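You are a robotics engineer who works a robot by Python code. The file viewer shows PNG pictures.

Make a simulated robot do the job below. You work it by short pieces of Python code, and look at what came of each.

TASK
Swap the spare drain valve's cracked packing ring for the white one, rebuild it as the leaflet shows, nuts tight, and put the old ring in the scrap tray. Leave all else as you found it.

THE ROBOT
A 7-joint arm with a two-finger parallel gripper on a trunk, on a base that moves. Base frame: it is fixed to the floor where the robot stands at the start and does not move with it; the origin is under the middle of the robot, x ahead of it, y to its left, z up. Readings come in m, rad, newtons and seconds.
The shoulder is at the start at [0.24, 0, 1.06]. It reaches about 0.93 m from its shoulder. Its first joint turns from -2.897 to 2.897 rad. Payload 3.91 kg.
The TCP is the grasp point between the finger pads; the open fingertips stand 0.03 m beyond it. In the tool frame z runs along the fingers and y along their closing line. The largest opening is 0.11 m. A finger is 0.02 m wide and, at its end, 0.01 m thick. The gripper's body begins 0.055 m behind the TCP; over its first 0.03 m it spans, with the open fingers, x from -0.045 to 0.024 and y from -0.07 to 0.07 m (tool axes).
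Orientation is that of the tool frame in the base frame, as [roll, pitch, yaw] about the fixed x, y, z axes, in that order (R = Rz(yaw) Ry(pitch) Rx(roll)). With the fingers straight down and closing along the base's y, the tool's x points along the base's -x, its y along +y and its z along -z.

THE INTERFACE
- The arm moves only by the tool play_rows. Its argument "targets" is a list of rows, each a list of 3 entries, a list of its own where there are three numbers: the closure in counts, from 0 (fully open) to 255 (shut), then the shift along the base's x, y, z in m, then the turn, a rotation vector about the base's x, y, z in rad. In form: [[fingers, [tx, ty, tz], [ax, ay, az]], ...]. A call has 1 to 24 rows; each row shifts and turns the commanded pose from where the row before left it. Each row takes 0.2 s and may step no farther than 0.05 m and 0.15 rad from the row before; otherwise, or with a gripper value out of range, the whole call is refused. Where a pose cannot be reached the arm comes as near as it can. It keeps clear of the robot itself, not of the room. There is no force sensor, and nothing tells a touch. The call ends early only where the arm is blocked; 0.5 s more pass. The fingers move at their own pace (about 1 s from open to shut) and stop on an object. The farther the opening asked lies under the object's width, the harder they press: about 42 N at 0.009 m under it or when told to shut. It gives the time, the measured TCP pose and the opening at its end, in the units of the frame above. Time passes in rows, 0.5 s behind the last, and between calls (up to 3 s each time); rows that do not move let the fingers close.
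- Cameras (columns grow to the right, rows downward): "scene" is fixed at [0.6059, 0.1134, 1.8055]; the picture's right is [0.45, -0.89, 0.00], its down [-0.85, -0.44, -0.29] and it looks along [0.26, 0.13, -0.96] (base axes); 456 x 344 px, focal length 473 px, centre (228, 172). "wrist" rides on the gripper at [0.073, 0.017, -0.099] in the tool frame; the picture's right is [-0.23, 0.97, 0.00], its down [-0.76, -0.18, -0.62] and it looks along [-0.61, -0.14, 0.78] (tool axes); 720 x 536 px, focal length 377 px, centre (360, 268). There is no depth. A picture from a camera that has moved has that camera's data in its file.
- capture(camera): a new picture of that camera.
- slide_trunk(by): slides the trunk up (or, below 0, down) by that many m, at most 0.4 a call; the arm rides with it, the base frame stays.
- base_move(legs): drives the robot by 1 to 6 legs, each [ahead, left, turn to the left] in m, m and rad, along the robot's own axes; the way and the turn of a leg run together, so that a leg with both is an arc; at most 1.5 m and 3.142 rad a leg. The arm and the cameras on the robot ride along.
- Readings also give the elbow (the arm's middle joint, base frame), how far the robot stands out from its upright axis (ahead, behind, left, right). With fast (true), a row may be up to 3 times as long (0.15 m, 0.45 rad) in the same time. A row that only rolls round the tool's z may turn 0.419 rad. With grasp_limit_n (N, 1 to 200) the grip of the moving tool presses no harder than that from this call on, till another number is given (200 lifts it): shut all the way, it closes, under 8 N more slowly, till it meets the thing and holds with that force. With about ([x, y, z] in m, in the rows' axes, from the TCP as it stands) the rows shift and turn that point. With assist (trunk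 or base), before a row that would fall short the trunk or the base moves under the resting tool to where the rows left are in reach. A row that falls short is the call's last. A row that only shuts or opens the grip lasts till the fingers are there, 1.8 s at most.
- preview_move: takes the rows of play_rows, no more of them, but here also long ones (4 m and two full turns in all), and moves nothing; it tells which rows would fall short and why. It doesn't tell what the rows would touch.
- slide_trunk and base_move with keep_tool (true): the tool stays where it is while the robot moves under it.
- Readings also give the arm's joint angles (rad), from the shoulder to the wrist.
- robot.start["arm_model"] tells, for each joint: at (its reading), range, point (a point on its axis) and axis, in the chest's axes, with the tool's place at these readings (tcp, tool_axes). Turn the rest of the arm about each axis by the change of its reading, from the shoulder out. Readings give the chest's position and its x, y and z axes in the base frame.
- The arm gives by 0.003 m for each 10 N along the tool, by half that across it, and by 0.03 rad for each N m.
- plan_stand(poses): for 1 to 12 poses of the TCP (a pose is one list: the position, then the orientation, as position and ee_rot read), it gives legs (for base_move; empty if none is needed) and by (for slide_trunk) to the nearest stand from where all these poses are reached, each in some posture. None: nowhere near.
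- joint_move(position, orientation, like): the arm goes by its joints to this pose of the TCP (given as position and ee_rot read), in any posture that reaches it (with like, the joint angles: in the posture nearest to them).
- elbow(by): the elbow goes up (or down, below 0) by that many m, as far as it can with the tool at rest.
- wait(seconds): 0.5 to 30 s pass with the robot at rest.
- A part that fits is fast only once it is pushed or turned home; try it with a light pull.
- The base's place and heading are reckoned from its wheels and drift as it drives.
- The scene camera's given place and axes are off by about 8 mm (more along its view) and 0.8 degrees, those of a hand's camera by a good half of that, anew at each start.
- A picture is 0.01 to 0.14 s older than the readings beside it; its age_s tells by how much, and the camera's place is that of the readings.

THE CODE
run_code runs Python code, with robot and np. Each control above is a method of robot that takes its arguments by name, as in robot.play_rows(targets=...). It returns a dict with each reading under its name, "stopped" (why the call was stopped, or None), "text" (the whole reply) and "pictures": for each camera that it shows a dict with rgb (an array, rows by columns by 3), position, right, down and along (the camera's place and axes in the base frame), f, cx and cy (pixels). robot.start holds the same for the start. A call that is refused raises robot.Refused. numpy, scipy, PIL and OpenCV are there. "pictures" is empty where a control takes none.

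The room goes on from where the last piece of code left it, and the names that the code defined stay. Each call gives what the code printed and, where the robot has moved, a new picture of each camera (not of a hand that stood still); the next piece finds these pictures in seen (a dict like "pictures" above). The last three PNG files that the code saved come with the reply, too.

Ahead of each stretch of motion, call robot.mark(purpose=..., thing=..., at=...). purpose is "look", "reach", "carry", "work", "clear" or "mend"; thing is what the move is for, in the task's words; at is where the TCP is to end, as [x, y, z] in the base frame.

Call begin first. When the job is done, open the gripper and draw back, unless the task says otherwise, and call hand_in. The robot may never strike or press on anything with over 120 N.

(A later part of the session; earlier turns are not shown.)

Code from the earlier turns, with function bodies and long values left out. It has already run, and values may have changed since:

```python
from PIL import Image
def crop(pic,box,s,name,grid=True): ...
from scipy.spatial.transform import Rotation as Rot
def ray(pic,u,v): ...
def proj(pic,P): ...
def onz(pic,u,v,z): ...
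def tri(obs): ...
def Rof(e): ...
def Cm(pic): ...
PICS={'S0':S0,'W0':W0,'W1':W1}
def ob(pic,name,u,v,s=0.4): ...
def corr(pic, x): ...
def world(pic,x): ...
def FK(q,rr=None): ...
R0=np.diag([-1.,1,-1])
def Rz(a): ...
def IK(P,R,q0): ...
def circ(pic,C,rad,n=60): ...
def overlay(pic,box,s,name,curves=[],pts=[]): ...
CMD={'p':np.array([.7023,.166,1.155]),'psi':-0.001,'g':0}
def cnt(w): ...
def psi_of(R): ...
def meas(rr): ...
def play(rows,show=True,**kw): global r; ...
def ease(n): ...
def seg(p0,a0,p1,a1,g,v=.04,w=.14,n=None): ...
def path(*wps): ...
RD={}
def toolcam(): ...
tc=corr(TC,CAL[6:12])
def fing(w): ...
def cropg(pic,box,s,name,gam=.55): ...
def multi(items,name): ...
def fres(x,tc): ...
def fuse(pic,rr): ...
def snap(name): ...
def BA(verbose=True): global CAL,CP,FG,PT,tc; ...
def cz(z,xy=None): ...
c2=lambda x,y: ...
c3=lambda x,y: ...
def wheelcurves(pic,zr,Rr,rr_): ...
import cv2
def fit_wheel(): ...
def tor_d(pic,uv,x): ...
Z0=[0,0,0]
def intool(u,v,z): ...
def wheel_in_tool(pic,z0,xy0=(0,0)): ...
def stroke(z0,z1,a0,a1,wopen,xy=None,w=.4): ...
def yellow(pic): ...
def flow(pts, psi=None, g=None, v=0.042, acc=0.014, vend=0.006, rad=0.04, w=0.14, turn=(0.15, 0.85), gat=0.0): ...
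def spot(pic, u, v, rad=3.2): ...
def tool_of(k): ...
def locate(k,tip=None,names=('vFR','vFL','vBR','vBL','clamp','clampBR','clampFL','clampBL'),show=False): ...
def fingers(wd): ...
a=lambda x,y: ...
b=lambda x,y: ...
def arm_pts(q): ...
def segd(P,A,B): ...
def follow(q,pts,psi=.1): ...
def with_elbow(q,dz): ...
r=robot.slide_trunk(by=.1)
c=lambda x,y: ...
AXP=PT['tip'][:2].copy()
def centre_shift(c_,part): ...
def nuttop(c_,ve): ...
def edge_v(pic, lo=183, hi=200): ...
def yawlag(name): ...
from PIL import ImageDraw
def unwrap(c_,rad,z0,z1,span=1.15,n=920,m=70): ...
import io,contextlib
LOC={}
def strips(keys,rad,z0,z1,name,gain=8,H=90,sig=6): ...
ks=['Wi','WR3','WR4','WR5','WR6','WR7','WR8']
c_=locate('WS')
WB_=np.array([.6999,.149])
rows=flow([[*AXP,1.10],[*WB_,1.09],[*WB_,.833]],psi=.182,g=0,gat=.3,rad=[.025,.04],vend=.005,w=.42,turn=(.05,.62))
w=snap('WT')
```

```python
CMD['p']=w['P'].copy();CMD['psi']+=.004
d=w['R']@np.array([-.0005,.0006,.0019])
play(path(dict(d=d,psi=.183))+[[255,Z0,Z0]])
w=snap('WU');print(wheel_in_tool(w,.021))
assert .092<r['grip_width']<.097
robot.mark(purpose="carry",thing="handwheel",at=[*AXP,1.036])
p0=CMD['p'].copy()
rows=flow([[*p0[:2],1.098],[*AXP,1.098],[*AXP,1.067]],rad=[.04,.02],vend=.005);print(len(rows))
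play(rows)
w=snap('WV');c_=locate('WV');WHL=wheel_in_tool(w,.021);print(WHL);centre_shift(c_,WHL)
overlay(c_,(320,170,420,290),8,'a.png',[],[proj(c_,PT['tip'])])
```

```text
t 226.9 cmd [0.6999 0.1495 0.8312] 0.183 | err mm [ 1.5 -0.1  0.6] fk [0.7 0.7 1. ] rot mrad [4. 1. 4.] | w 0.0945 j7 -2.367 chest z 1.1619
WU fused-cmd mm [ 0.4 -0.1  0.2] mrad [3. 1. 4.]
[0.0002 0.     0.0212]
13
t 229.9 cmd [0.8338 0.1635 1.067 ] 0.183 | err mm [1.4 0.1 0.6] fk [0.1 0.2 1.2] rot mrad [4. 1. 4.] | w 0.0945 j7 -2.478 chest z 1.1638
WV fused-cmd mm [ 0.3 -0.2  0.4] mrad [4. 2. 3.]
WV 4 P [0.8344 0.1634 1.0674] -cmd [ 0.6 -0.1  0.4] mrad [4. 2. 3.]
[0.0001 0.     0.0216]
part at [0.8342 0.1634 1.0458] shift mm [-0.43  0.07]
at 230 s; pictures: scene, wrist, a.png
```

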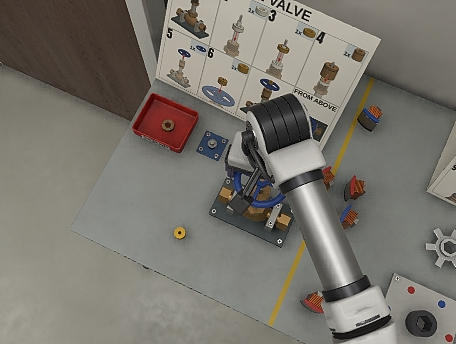

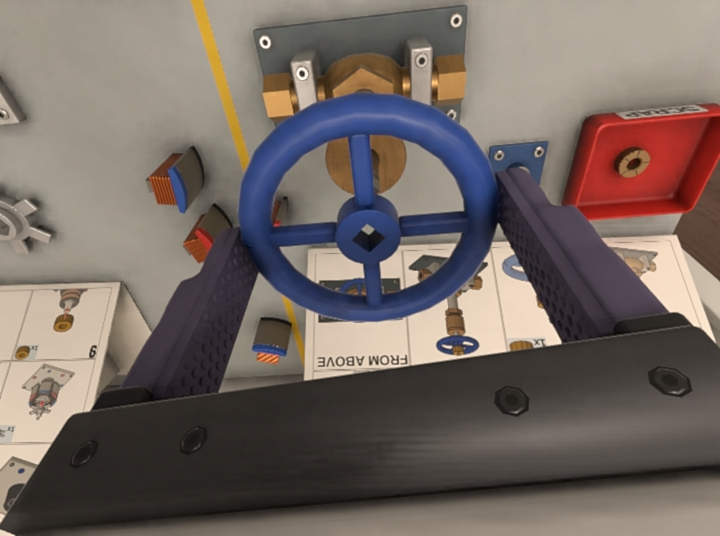

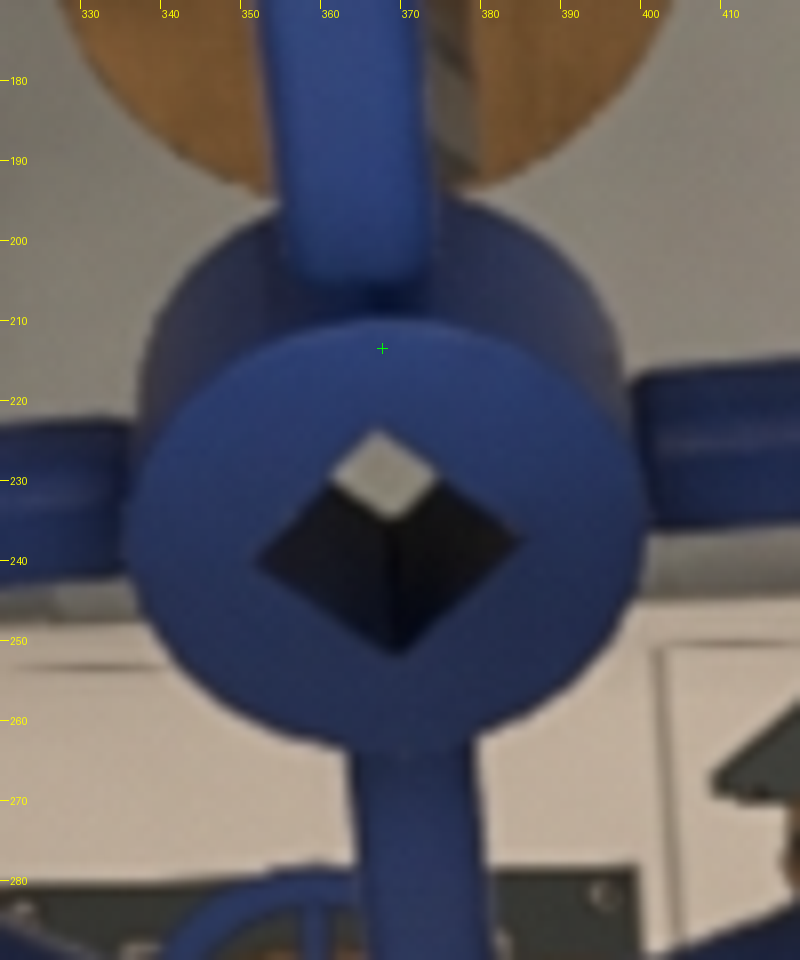

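```python
CMD['p']=c_['P'].copy();CMD['psi']+=.003
d=centre_shift(c_,WHL)
play(path(dict(d=d+[0,0,-.002],psi=.183),dict(d=[0,0,-.0155],v=.005)))
w=snap('WW');c_=locate('WW');WHL=wheel_in_tool(w,.021);print(WHL);centre_shift(c_,WHL)
overlay(c_,(330,200,410,270),12,'a.png',[],[proj(c_,PT['tip'])])
```

```text
part at [0.8342 0.1634 1.0458] shift mm [-0.43  0.07]
t 231.4 cmd [0.834  0.1635 1.0499] 0.183 | err mm [ 0.1  0.9 -0.5] fk [-1.7  0.2  0.6] rot mrad [ 5. -0. -5.] | w 0.0945 j7 -2.464 chest z 1.1676
WW fused-cmd mm [-0.9  0.3 -0.6] mrad [ 5.  2. -5.]
WW 4 P [0.8334 0.1637 1.0494] -cmd [-0.6  0.2 -0.5] mrad [ 4.  2. -5.]
[0.0002 0.0001 0.0214]
part at [0.8332 0.1638 1.028 ] shift mm [ 0.61 -0.29]
at 231 s; pictures: scene, wrist, a.png
```

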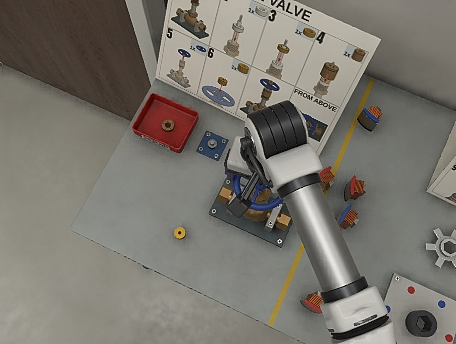

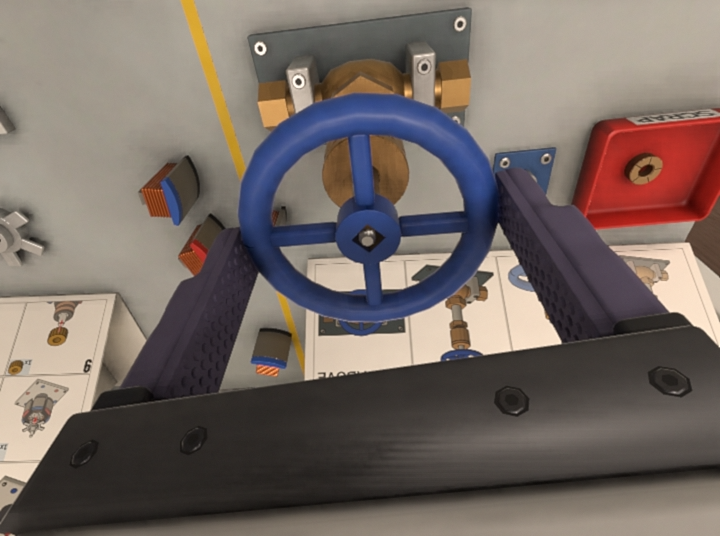

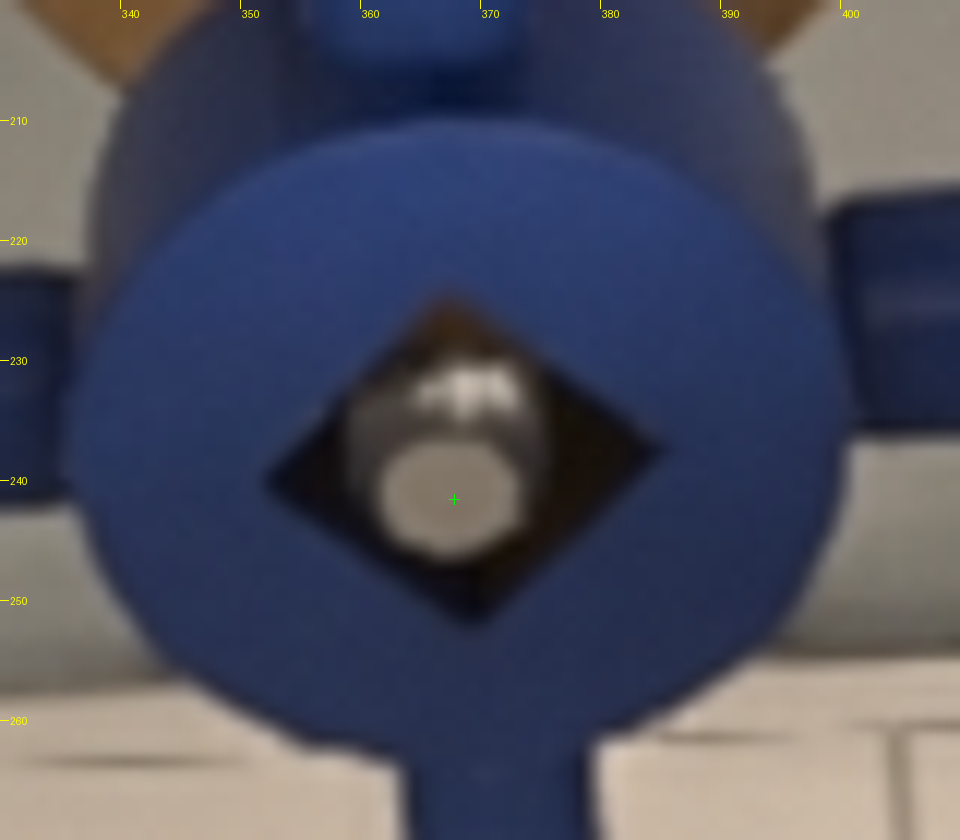

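```python
CMD['p']=c_['P'].copy();CMD['psi']-=.005
play(path(dict(d=[.00045,-.00035,-.0005],psi=.181),dict(d=[0,0,-.0065],v=.002)))
w=snap('WX');c_=locate('WX');WHL=wheel_in_tool(w,.021);print(WHL);centre_shift(c_,WHL)
multi([(PICS[k],(330,200,410,275),8) for k in('We','WX')],'a.png')
```

```text
t 232.9 cmd [0.8339 0.1633 1.0424] 0.181 | err mm [ 0.8 -0.9  0.7] fk [-1.4  0.2  1.3] rot mrad [ 5. -0. -3.] | w 0.0945 j7 -2.464 chest z 1.1676
WX fused-cmd mm [-0.4 -0.3  0.8] mrad [ 4.  2. -3.]
WX 4 P [0.8337 0.1632 1.0431] -cmd [-0.2 -0.1  0.6] mrad [ 4.  2. -3.]
[0.0001 0.0001 0.0214]
part at [0.8335 0.1634 1.0217] shift mm [0.29 0.16]
at 233 s; pictures: scene, wrist, a.png
```

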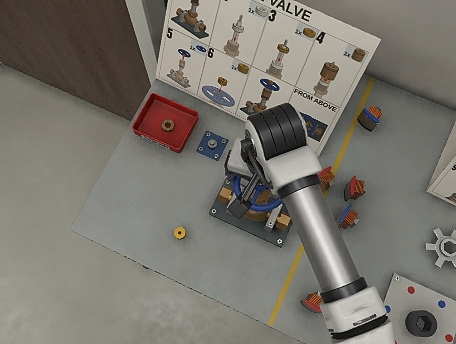

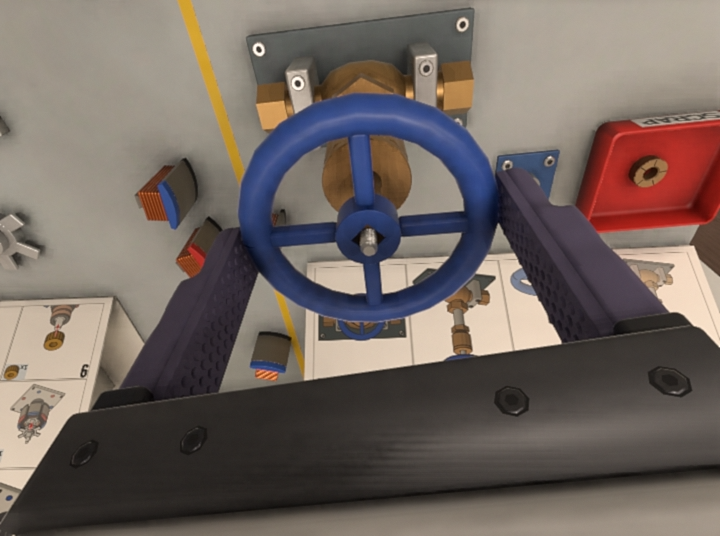

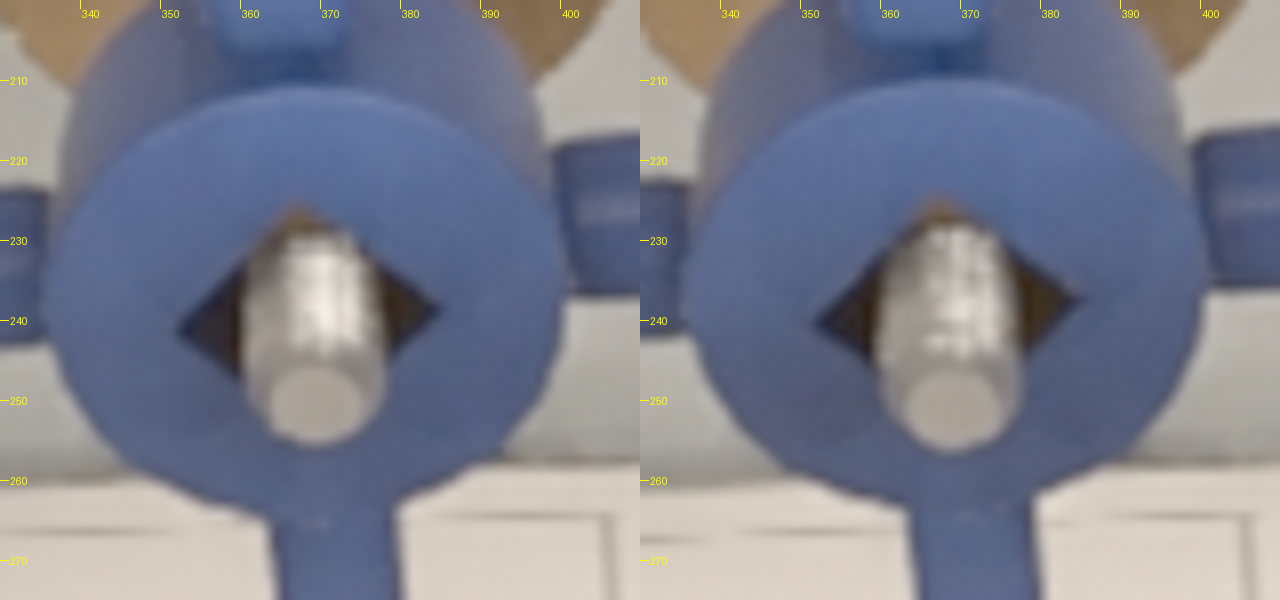

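```python
CMD['p']=c_['P'].copy()
play(path(dict(d=[.0002,.0001,-.0098],v=.003)))
w=snap('WY');c_=locate('WY');WHL=wheel_in_tool(w,.021);print(WHL);centre_shift(c_,WHL)
cd=locate('Wd');centre_shift(cd,[-.0001,0,.021])
multi([(PICS[k],(330,200,410,280),8) for k in('Wd','WY')],'a.png')
```

```text
t 234.1 cmd [0.8339 0.1633 1.0333] 0.181 | err mm [ 0.3 -0.2  3.7] fk [-0.9 -0.3  4.3] rot mrad [ 5. -2. -3.] | w 0.0945 j7 -2.463 chest z 1.1679
WY fused-cmd mm [-0.4 -0.   3.4] mrad [ 4. -1. -3.]
WY 4 P [0.8334 0.1633 1.0363] -cmd [-0.5 -0.1  3.1] mrad [ 4. -1. -4.]
[0.0001 0.     0.0215]
part at [0.8333 0.1634 1.0148] shift mm [0.48 0.15]
Wd 4 P [0.8334 0.1635 1.0358] -cmd [-0.2 -0.3  0.8] mrad [-1.  2.  3.]
part at [0.8335 0.1635 1.0148] shift mm [0.32 0.06]
at 234 s; pictures: scene, wrist, a.png
```

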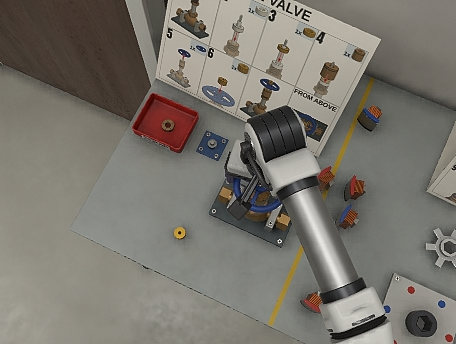

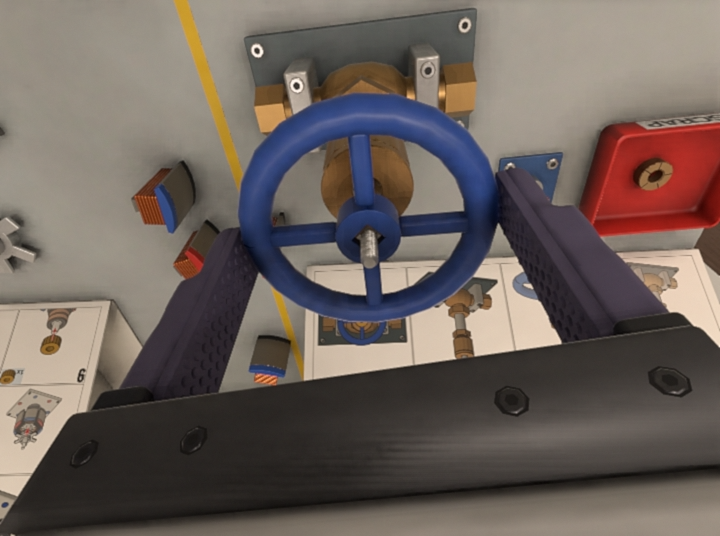

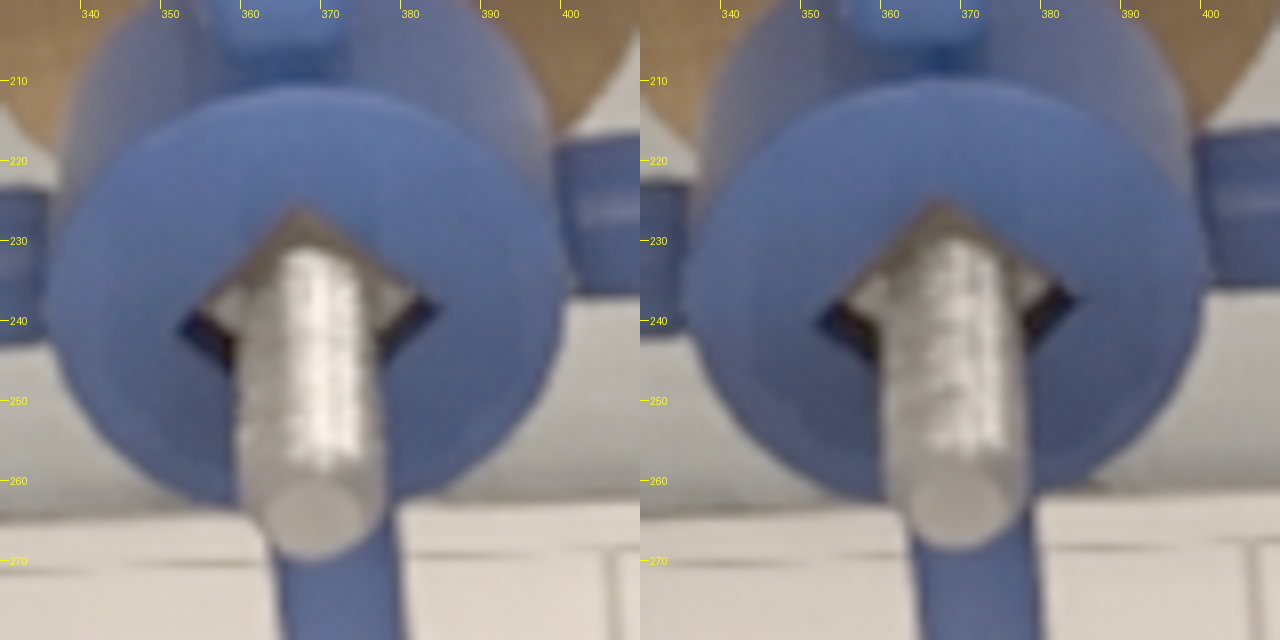

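```python
robot.mark(purpose="clear",thing="handwheel",at=[*AXP,1.09])
play([[0,Z0,Z0]],show=False)
w=snap('WZ');c_=locate('WZ');CMD['p']=c_['P'].copy()
NA=np.array([.7209,.280]);robot.mark(purpose="reach",thing="wheel nut",at=[*NA,.832])
rows=flow([[*AXP,1.10],[*NA,1.09],[*NA,.8335]],psi=.6,g=cnt(.04),gat=.33,rad=[.025,.04],vend=.005);print(len(rows))
play(rows)
w=snap('Xa')
q=dict(tc);q['rgb']=w['rgb'];zt=w['P'][2]-.803
overlay(q,(310,170,430,280),9,'a.png',[circ(tc,[0,0,zt-.0125],.012),circ(tc,[0,0,zt],.012),circ(tc,[0,0,zt-.0125],.0035)])
```

```text
WZ fused-cmd mm [-0.3  0.  -0.4] mrad [4. 0. 5.]
WZ 4 P [0.8336 0.1632 1.0329] -cmd [-0.3 -0.1 -0.4] mrad [ 4. -0.  5.]
15
t 238.3 cmd [0.7209 0.28   0.8335] 0.6 | err mm [ 0.7  0.  -1. ] fk [ 0.9 -0.6 -0.3] rot mrad [ 1. -0.  3.] | w 0.0402 j7 -2.365 chest z 1.1564
Xa fused-cmd mm [ 0.5  0.  -0.8] mrad [0. 0. 3.]
at 238 s; pictures: scene, wrist, a.png
```

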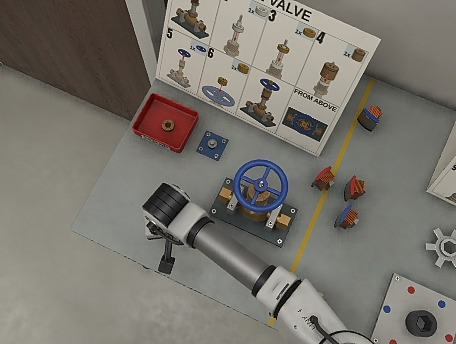

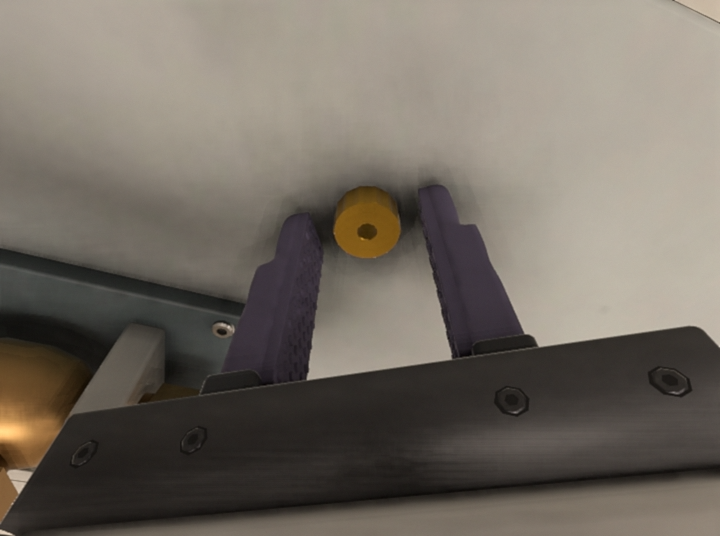

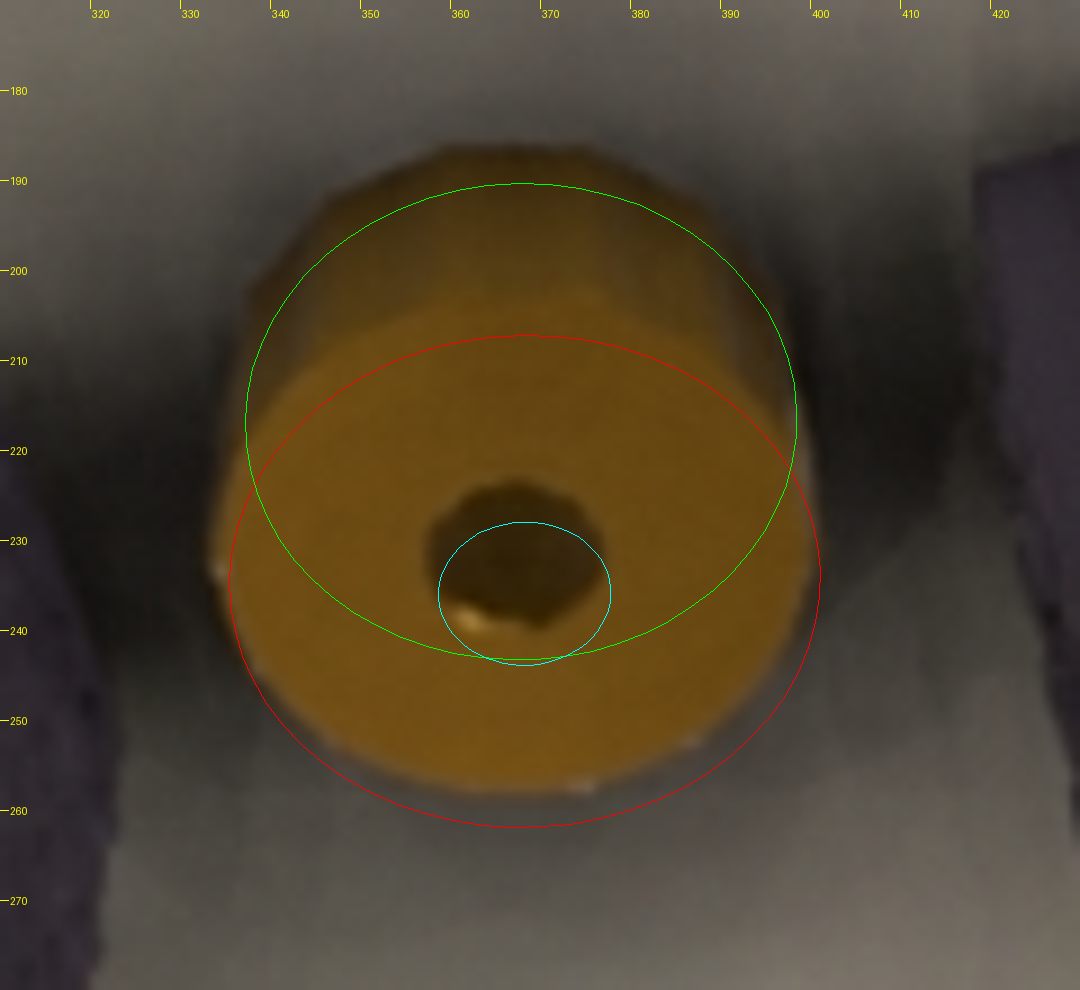

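```python
multi([(PICS[k],(100,290,260,400),5) for k in('Wb','Xa')],'a.png')
def feat(k1,k2,box):
    g1=cv2.cvtColor(PICS[k1]['rgb'],cv2.COLOR_RGB2GRAY).astype(np.float32);g2=cv2.cvtColor(PICS[k2]['rgb'],cv2.COLOR_RGB2GRAY).astype(np.float32)
    T=g1[box[1]:box[3],box[0]:box[2]];Wm=np.array([[1,0,box[0]],[0,1,box[1]-4]],np.float32)
    cc,Wm=cv2.findTransformECC(T,g2,Wm,cv2.MOTION_TRANSLATION,(3,200,1e-6),None,3)
    c0=np.array([(box[0]+box[2])/2,(box[1]+box[3])/2]);return c0,Wm[:,2]-box[:2],cc
F=[(feat('Wb','Xa',(208,318,238,345)),PT['vFL'][2]),(feat('Wb','Xa',(352,222,384,250)),.8155)]
print(F)
print(PICS['Wb']['P'],PICS['Xa']['P'],Rot.from_matrix(PICS['Xa']['R']@PICS['Wb']['R'].T).as_rotvec())
wb=CP['Wb']
for (c0,dv,cc),z in F:
    P=onz(wb,*c0,z);print(P,dv,'per mm of hand x,y,z',[np.round(proj(wb,P-np.eye(3)[i]*.001)-c0,2) for i in range(3)])
```

```text
[((array([223. , 331.5]), array([-0.6233, -1.5115]), 0.9290829341434744), np.float64(0.8155181788669473)), ((array([368., 236.]), array([-0.9224, -5.1613]), 0.940215643781898), 0.8155)]
[0.7204 0.2801 0.8327] [0.7214 0.28   0.8327] [ 0.0014 -0.0009 -0.0011]
[0.7927 0.2377 0.8155] [-0.6233 -1.5115] per mm of hand x,y,z [array([ 0.33, -1.39]), array([-2.24, -0.54]), array([ 0.63, -1.66])]
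[0.7206 0.2795 0.8155] [-0.9224 -5.1613] per mm of hand x,y,z [array([ 1.02, -2.13]), array([-2.54, -0.83]), array([-0.03, -1.52])]
at 238 s; pictures: a.png
```

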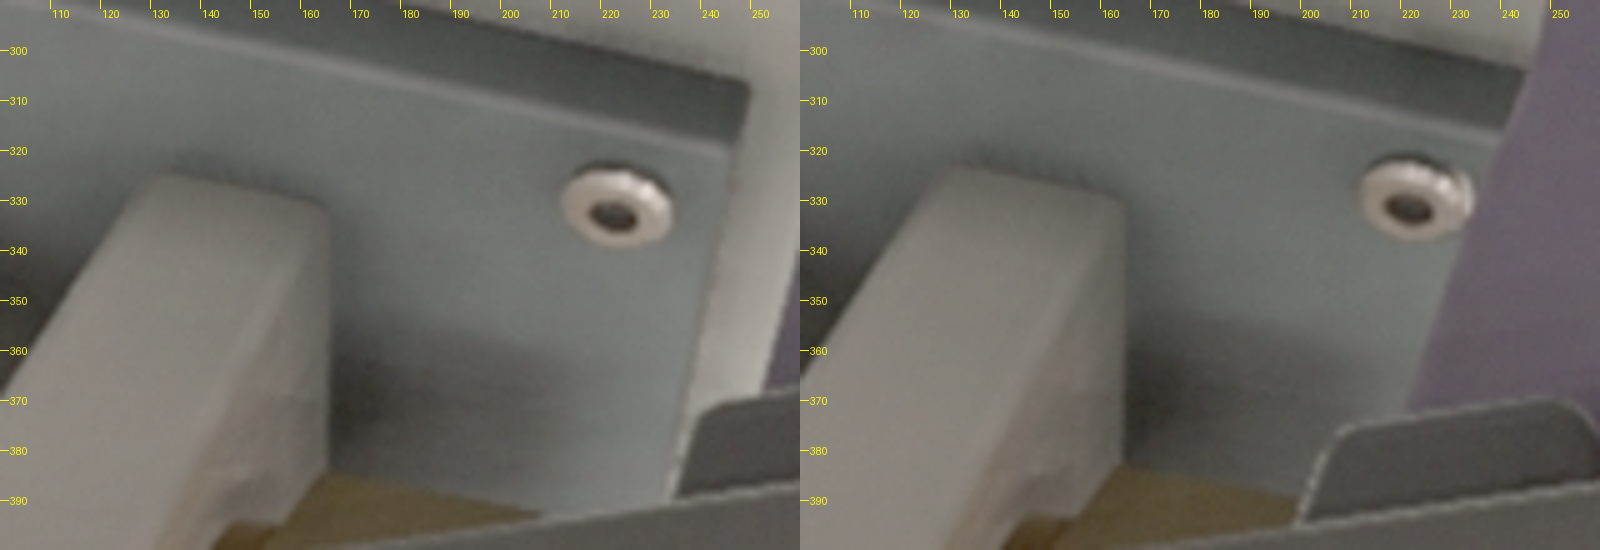

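```python
O=[]
with contextlib.redirect_stdout(io.StringIO()):
    for k,u,rad in(('WP',(587.5,124),6.5),('WQ1',(589,122),6.5),('Wh',(562,107),6),('WR8',(232,240),5),('WS',(232,240),5)):
        cc=locate(k);O.append((cc,*spot(cc,*u,rad)))
for k,u in(('Wr',(148,274)),('WE',(149,271)),('WT',(706,264))):
    cc=corr(PICS[k],CAL[6:12]);O.append((cc,*spot(cc,*u,11)))
O.append((corr(PICS['Xa'],CAL[6:12]),367.3,231.7))
print([np.round(o[1:],1) for o in O]);NP,e=tri(O);print(NP,e)
print('in tool',w['R'].T@(NP-w['P']))
```

```text
[array([587.6, 124.8]), array([589.5, 122.1]), array([562.6, 107.7]), array([231.7, 241. ]), array([233., 242.]), array([148.1, 274. ]), array([149. , 270.9]), array([706.2, 263.8]), array([367.3, 231.7])]
[0.7196 0.2792 0.8157] [0.0003 0.0003 0.0001 0.0002 0.0002 0.0003 0.0003 0.0008 0.0002]
in tool [0.0019 0.0003 0.017 ]
at 238 s; pictures: none, as the robot has not moved
```

```python
CMD['p']=w['P'].copy()
d=w['R']@np.array([.0016,-.0001,.0002])
play(path(dict(d=d))+[[255,Z0,Z0]])
w=snap('Xb');zpick=w['P'][2]
assert .022<r['grip_width']<.026
robot.mark(purpose="carry",thing="wheel nut",at=[*AXP,1.055])
p0=CMD['p'].copy()
rows=flow([[*p0[:2],1.10],[*AXP,1.10],[*AXP,1.069]],rad=[.04,.02],vend=.005);print(len(rows))
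play(rows)
w=snap('Xc');c_=locate('Xc')
zt=zpick-.8157;hu=spot(w,368,236,11);h=intool(*hu,zt);print(hu,h);centre_shift(c_,h+[0,0,.0125])
wh=wheel_in_tool(w,.054);print('wheel',wh,c_['P']+c_['R']@wh)
q=dict(tc);q['rgb']=w['rgb']
overlay(q,(310,150,430,280),8,'a.png',[circ(tc,h,.012),circ(tc,h+[0,0,.0125],.012),circ(tc,h,.0035)],[proj(c_,PT['tip'])])
```

```text
t 239.2 cmd [0.7201 0.279  0.8325] 0.6 | err mm [0.1 0.5 0.5] fk [-0.8 -0.1  0.6] rot mrad [ 1. -0.  3.] | w 0.0237 j7 -2.363 chest z 1.1563
Xb fused-cmd mm [-0.6  0.4  0.3] mrad [0. 0. 4.]
14
t 242.5 cmd [0.8338 0.1635 1.069 ] 0.6 | err mm [-0.1 -0.3  0.5] fk [-0.2 -0.6 -0.1] rot mrad [ 1. -0.  3.] | w 0.0236 j7 -2.889 chest z 1.1601
Xc fused-cmd mm [-0.2 -0.6  0.4] mrad [0. 0. 3.]
Xc 5 P [0.8336 0.1631 1.0694] -cmd [-0.2 -0.4  0.4] mrad [0. 0. 3.]
(np.float64(368.5069247307339), np.float64(236.36739166736245)) [-0.0001  0.0001  0.0171]
part at [0.8336 0.1632 1.0398] shift mm [0.21 0.34]
wheel [-0.      0.0001  0.0548] [0.8335 0.1632 1.0146]
at 242 s; pictures: scene, wrist, a.png
```

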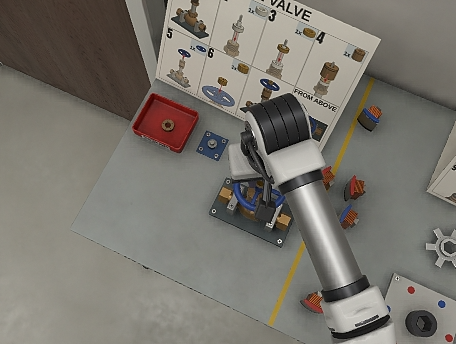

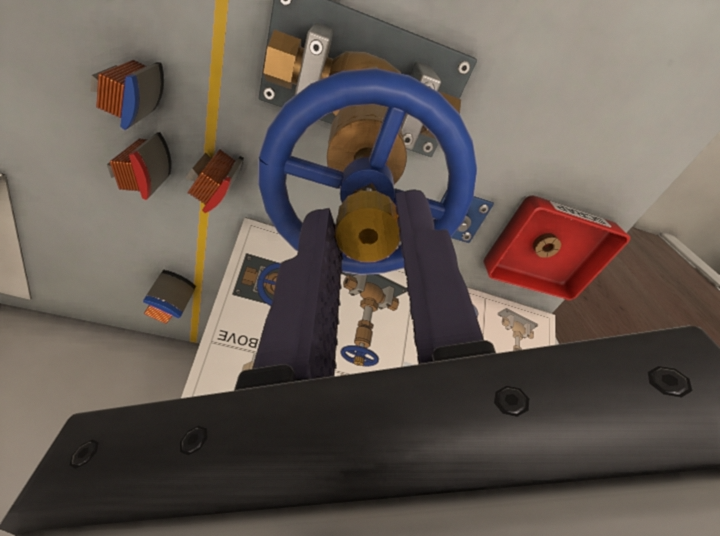

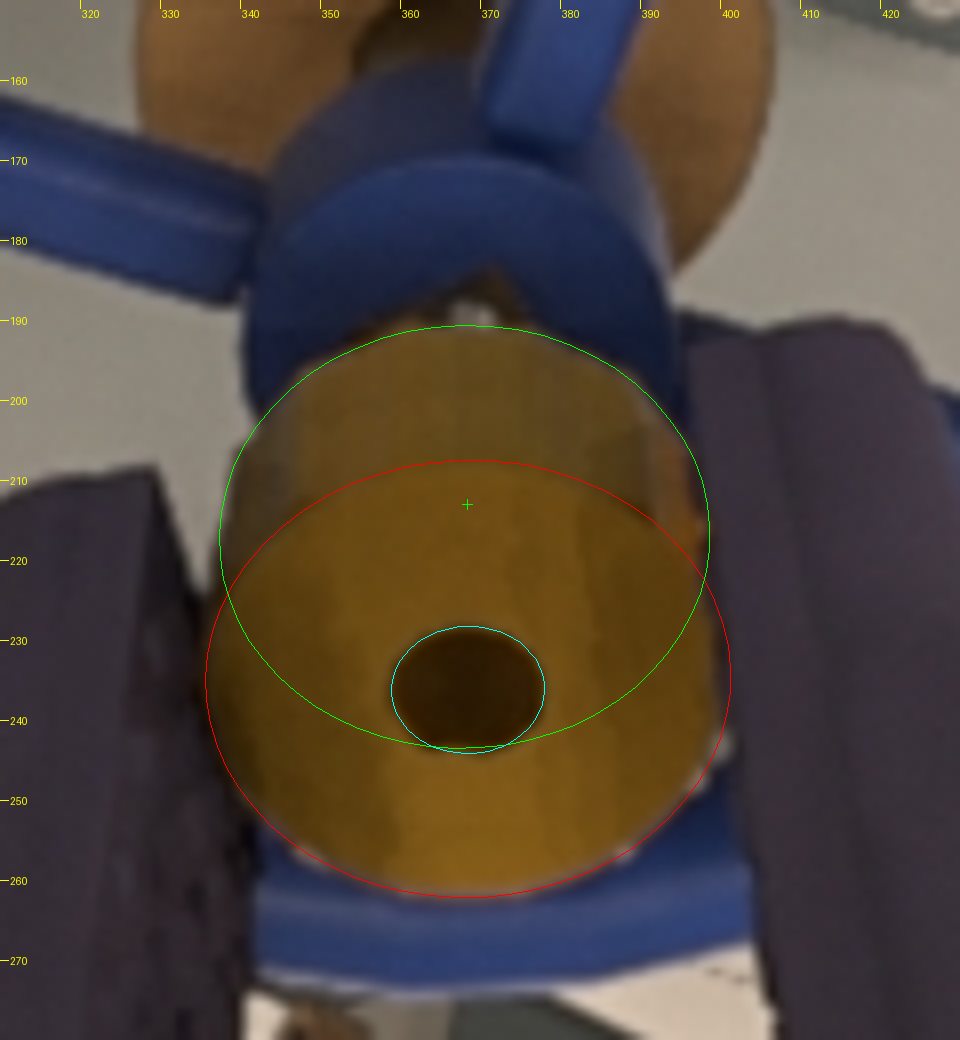

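```python
CMD['p']=c_['P'].copy()
play(path(dict(d=[.0001,.0002,-.009],v=.003)))
w=snap('Xd');c_=locate('Xd');wh=wheel_in_tool(w,.046);print(wh)
if wh[2]<.0472:
    CMD['p']=c_['P'].copy()
    play(path(dict(p=[.8337,.1634,1.0522],v=.003)))
    w=snap('Xe');c_=locate('Xe');print(wheel_in_tool(w,.04))
    multi([(PICS[k],(330,165,410,275),6) for k in('W9','Xd','Xe')],'a.png')
```

```text
t 243.9 cmd [0.8337 0.1633 1.0604] 0.6 | err mm [-0.9  0.7  0.5] fk [-0.   0.6  0. ] rot mrad [ 1. -0.  3.] | w 0.0236 j7 -2.885 chest z 1.1601
Xd fused-cmd mm [-0.5  0.2  0. ] mrad [1. 0. 3.]
Xd 5 P [0.8332 0.1637 1.0606] -cmd [-0.5  0.4  0.2] mrad [1. 0. 3.]
[ 0.     -0.0007  0.0462]
t 244.9 cmd [0.8337 0.1634 1.0522] 0.6 | err mm [0.4 1.4 2.5] fk [ 0.4 -0.8  2.6] rot mrad [-0.  1.  3.] | w 0.0236 j7 -2.885 chest z 1.1603
Xe fused-cmd mm [ 0.1 -0.   2.9] mrad [-1.  2.  2.]
Xe 5 P [0.8336 0.1632 1.0552] -cmd [-0.1 -0.2  3. ] mrad [-1.  2.  3.]
[-0.0001 -0.      0.0406]
at 245 s; pictures: scene, wrist, a.png
```

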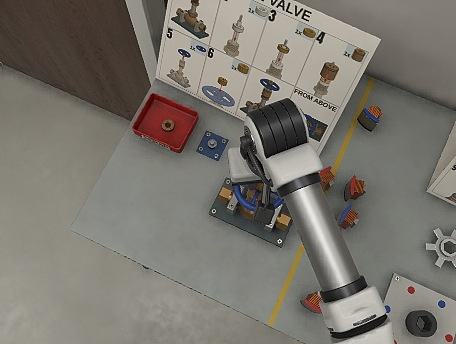

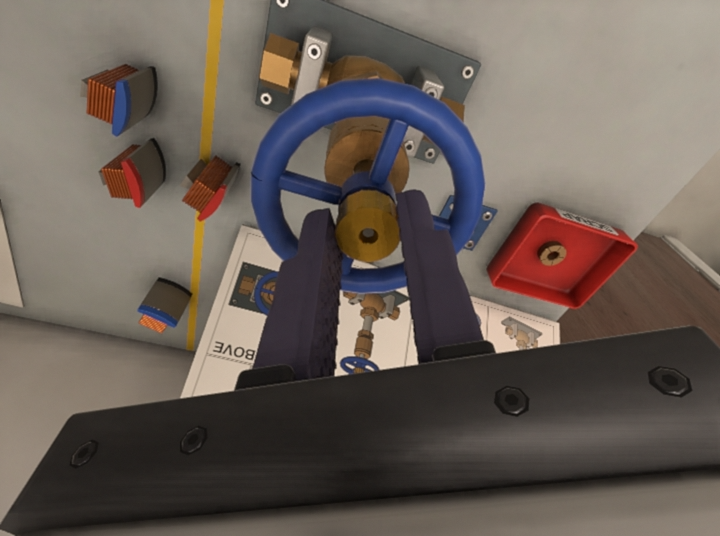

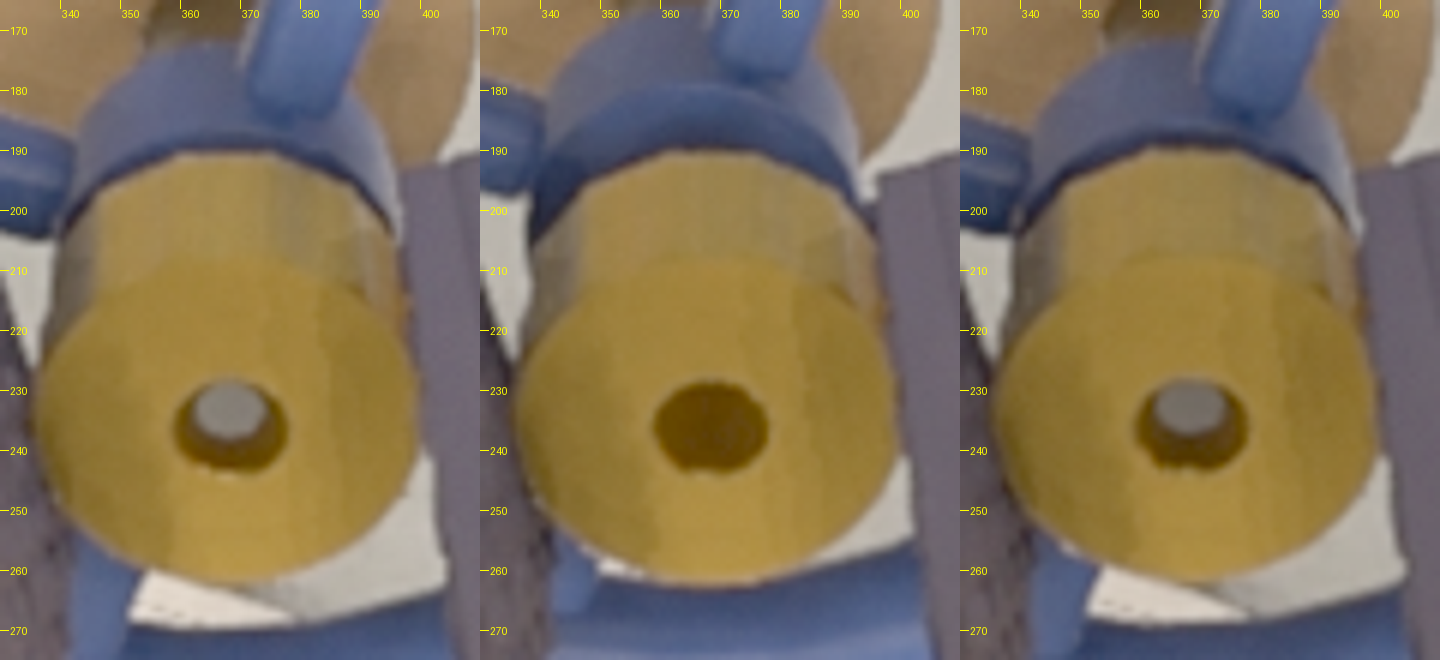

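```python
robot.mark(purpose="work",thing="wheel nut",at=[*AXP,1.051])
play(path(dict(d=[0,0,-.0004],psi=-5.2,w=.38)),fast=True);tn=5.8
w=snap('Xf');c_=locate('Xf');print(wheel_in_tool(w,.04))
multi([(PICS[k],(330,165,410,275),6) for k in('W4','Xe','Xf')],'a.png')
```

```text
t 248.7 cmd [0.8337 0.1634 1.0518] -5.2 | err mm [ 0.7 -0.1  3.4] fk [ 0.4 -0.7  2.5] rot mrad [ 0.  1. -4.] | w 0.0236 j7 2.862 chest z 1.1598
Xf fused-cmd mm [ 0.2 -0.6  2.9] mrad [-1.  0. -3.]
Xf 3 P [0.8336 0.1629 1.0546] -cmd [-0.1 -0.5  2.8] mrad [-1.  0. -3.]
[0.     0.     0.0395]
at 249 s; pictures: scene, wrist, a.png
```

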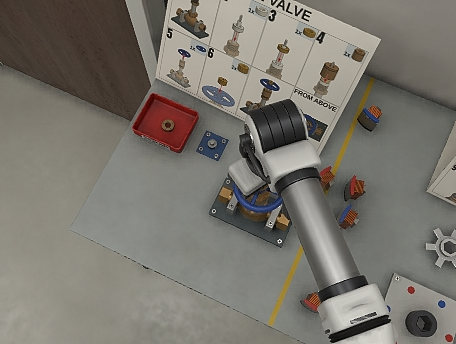

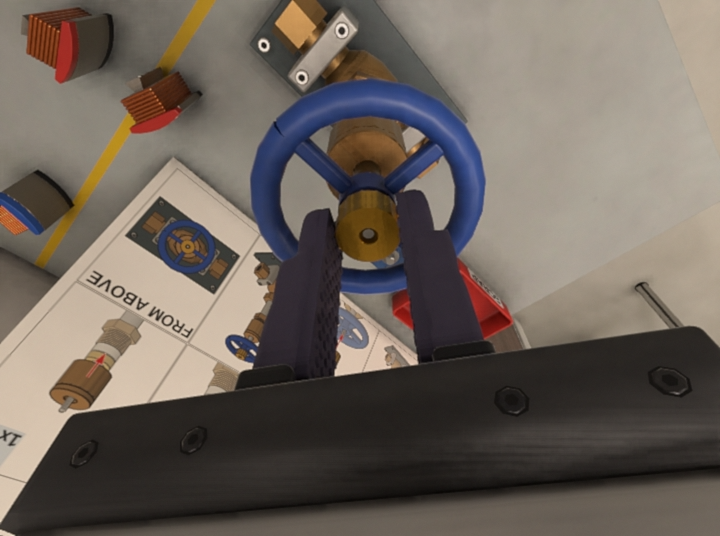

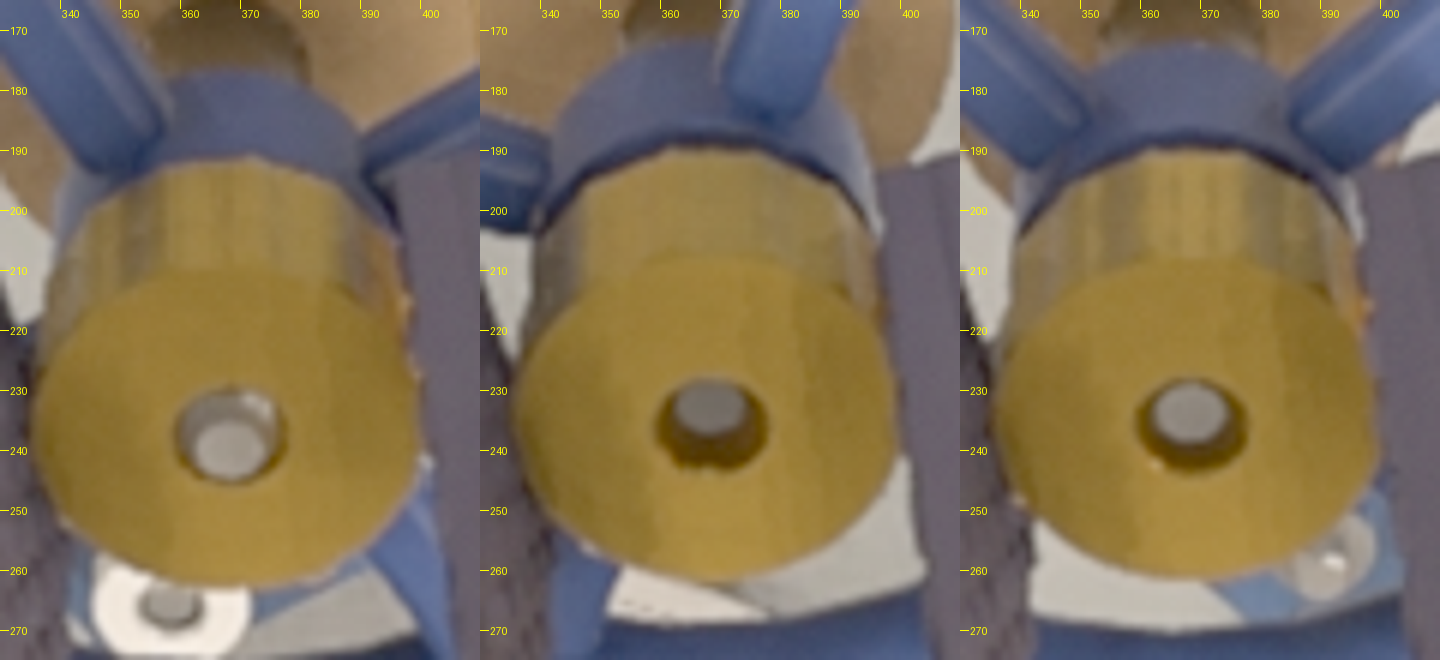

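```python
for i in range(3):
    zg=1.0500+.0041-tn/(2*np.pi)*.001
    stroke(zg,zg-.00092,.6,-5.2,.034);tn+=5.8
    w=snap('Xg%d'%i);c_=locate('Xg%d'%i);wh=wheel_in_tool(w,.038);print('turns',tn/2/np.pi,wh)
    if r['stopped']: break
    CMD['p'][2]=1.0146+wh[2]
multi([(PICS[k],(330,165,410,275),5) for k in('W4','Xg0','Xg1','Xg2')],'a.png')
```

```text
t 256.6 cmd [0.8338 0.1635 1.0523] -5.2 | err mm [-0.3 -0.2  1.6] fk [0.2 0.  0.7] rot mrad [ 1. -3. -3.] | w 0.0238 j7 2.852 chest z 1.1591
Xg0 fused-cmd mm [-0.5  0.1  0.8] mrad [ 0. -2. -2.]
Xg0 3 P [0.8335 0.1634 1.0531] -cmd [-0.3 -0.1  0.8] mrad [ 0. -3. -2.]
turns 1.8461973398659859 [ 0.0005 -0.      0.0381]
t 264.7 cmd [0.8338 0.1635 1.0513] -5.2 | err mm [-0.3  1.8 -0.3] fk [1.3 0.1 0.1] rot mrad [ 1. -5.  2.] | w 0.0238 j7 2.841 chest z 1.1611
Xg1 fused-cmd mm [0.2 0.6 0. ] mrad [ 3. -2.  2.]
Xg1 3 P [0.8339 0.1638 1.0514] -cmd [0.1 0.3 0. ] mrad [ 2. -3.  2.]
turns 2.7692960097989787 [ 0.0009 -0.      0.0368]
t 272.8 cmd [0.8338 0.1635 1.0504] -5.2 | err mm [0.9 1.1 0.2] fk [-0.3  1.4 -1.4] rot mrad [-1.  1. -3.] | w 0.0238 j7 2.855 chest z 1.1574
Xg2 fused-cmd mm [ 0.3  1.  -0.4] mrad [-1.  2. -2.]
Xg2 3 P [0.8341 0.164  1.05  ] -cmd [ 0.2  0.5 -0.4] mrad [-2.  2. -2.]
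turns 3.6923946797319718 [ 0.0011 -0.      0.0352]
at 273 s; pictures: scene, wrist, a.png
```

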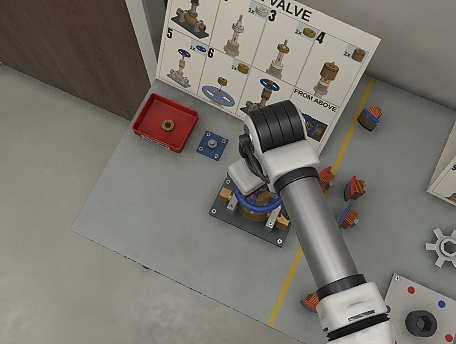

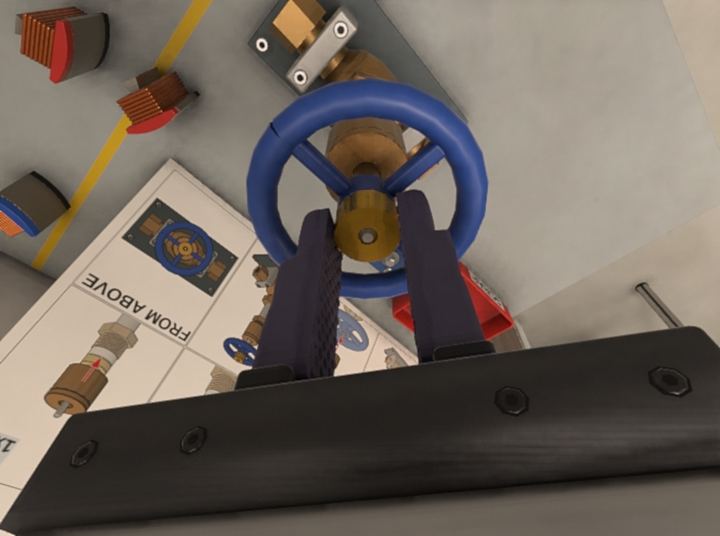

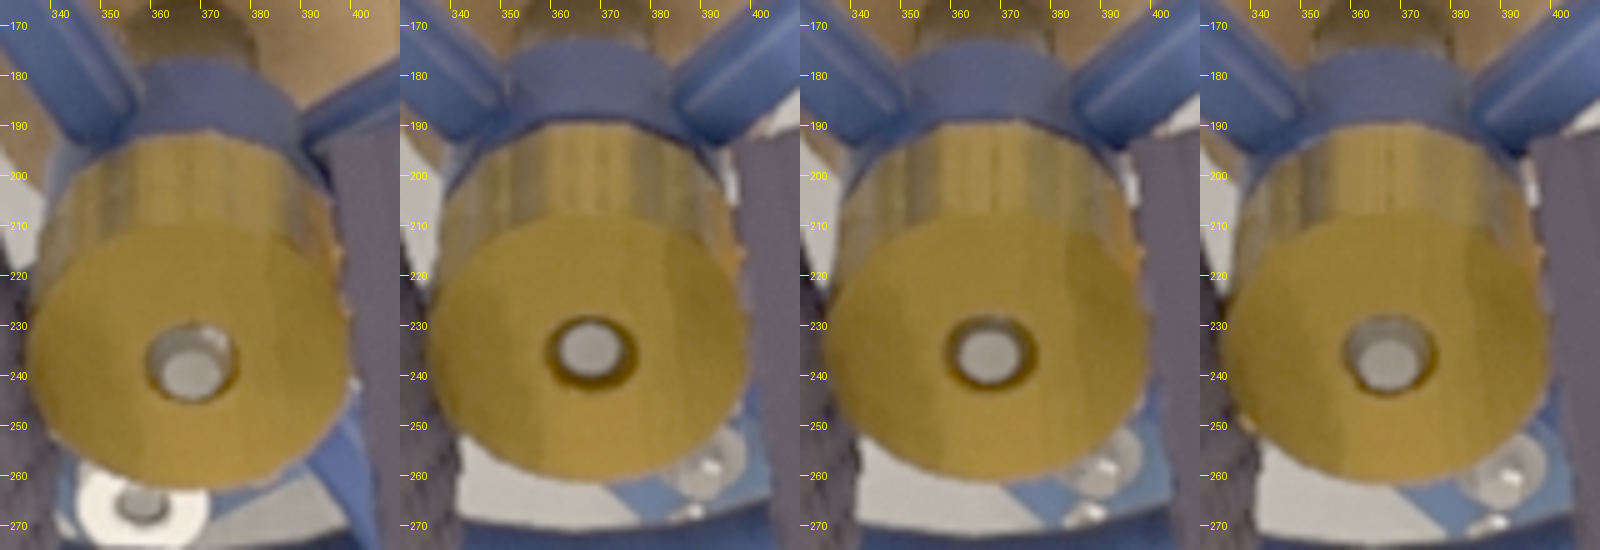

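```python
stroke(1.0499,1.0496,.6,-1.2,.034,w=.3);tn+=1.8
c_,l=yawlag('Xh0');names=['Xh0'];w0=r['grip_width']
for i in range(1,7):
    play(path(dict(psi=CMD['psi']-.25,w=.11)));tn+=.25
    c_,l=yawlag('Xh%d'%i);names.append('Xh%d'%i);print('turns',tn/2/np.pi,'lag',l)
    if l>.018 or r['stopped'] or abs(r['grip_width']-w0)>.00025: break
multi([(PICS[k],(330,175,410,270),5) for k in names[-4:]],'a.png')
```

```text
t 278.9 cmd [0.8338 0.1635 1.0496] -1.2 | err mm [ 0.3 -0.5 -0.1] fk [ 1.  -0.1 -0.3] rot mrad [-5.  2.  1.] | w 0.0238 j7 -1.094 chest z 1.1605
Xh0 fused-cmd mm [ 0.2 -0.4 -0.1] mrad [-4.  2.  2.]
Xh0 3 P [0.8339 0.1634 1.0495] -cmd [ 0.1 -0.1 -0.1] mrad [-4.  2.  2.]
t 280.0 cmd [0.8338 0.1635 1.0496] -1.45 | err mm [ 0.3  0.2 -0.1] fk [ 0.6  1.  -0.5] rot mrad [-6.  1.  6.] | w 0.0234 j7 -0.85 chest z 1.1605
Xh1 fused-cmd mm [ 0.3  0.6 -0.2] mrad [-4.  1.  7.]
Xh1 3 P [0.834  0.1642 1.0494] -cmd [ 0.2  0.7 -0.2] mrad [-3.  2.  7.]
turns 4.018662313070357 lag 0.006635485630274232
at 280 s; pictures: scene, wrist, a.png
```

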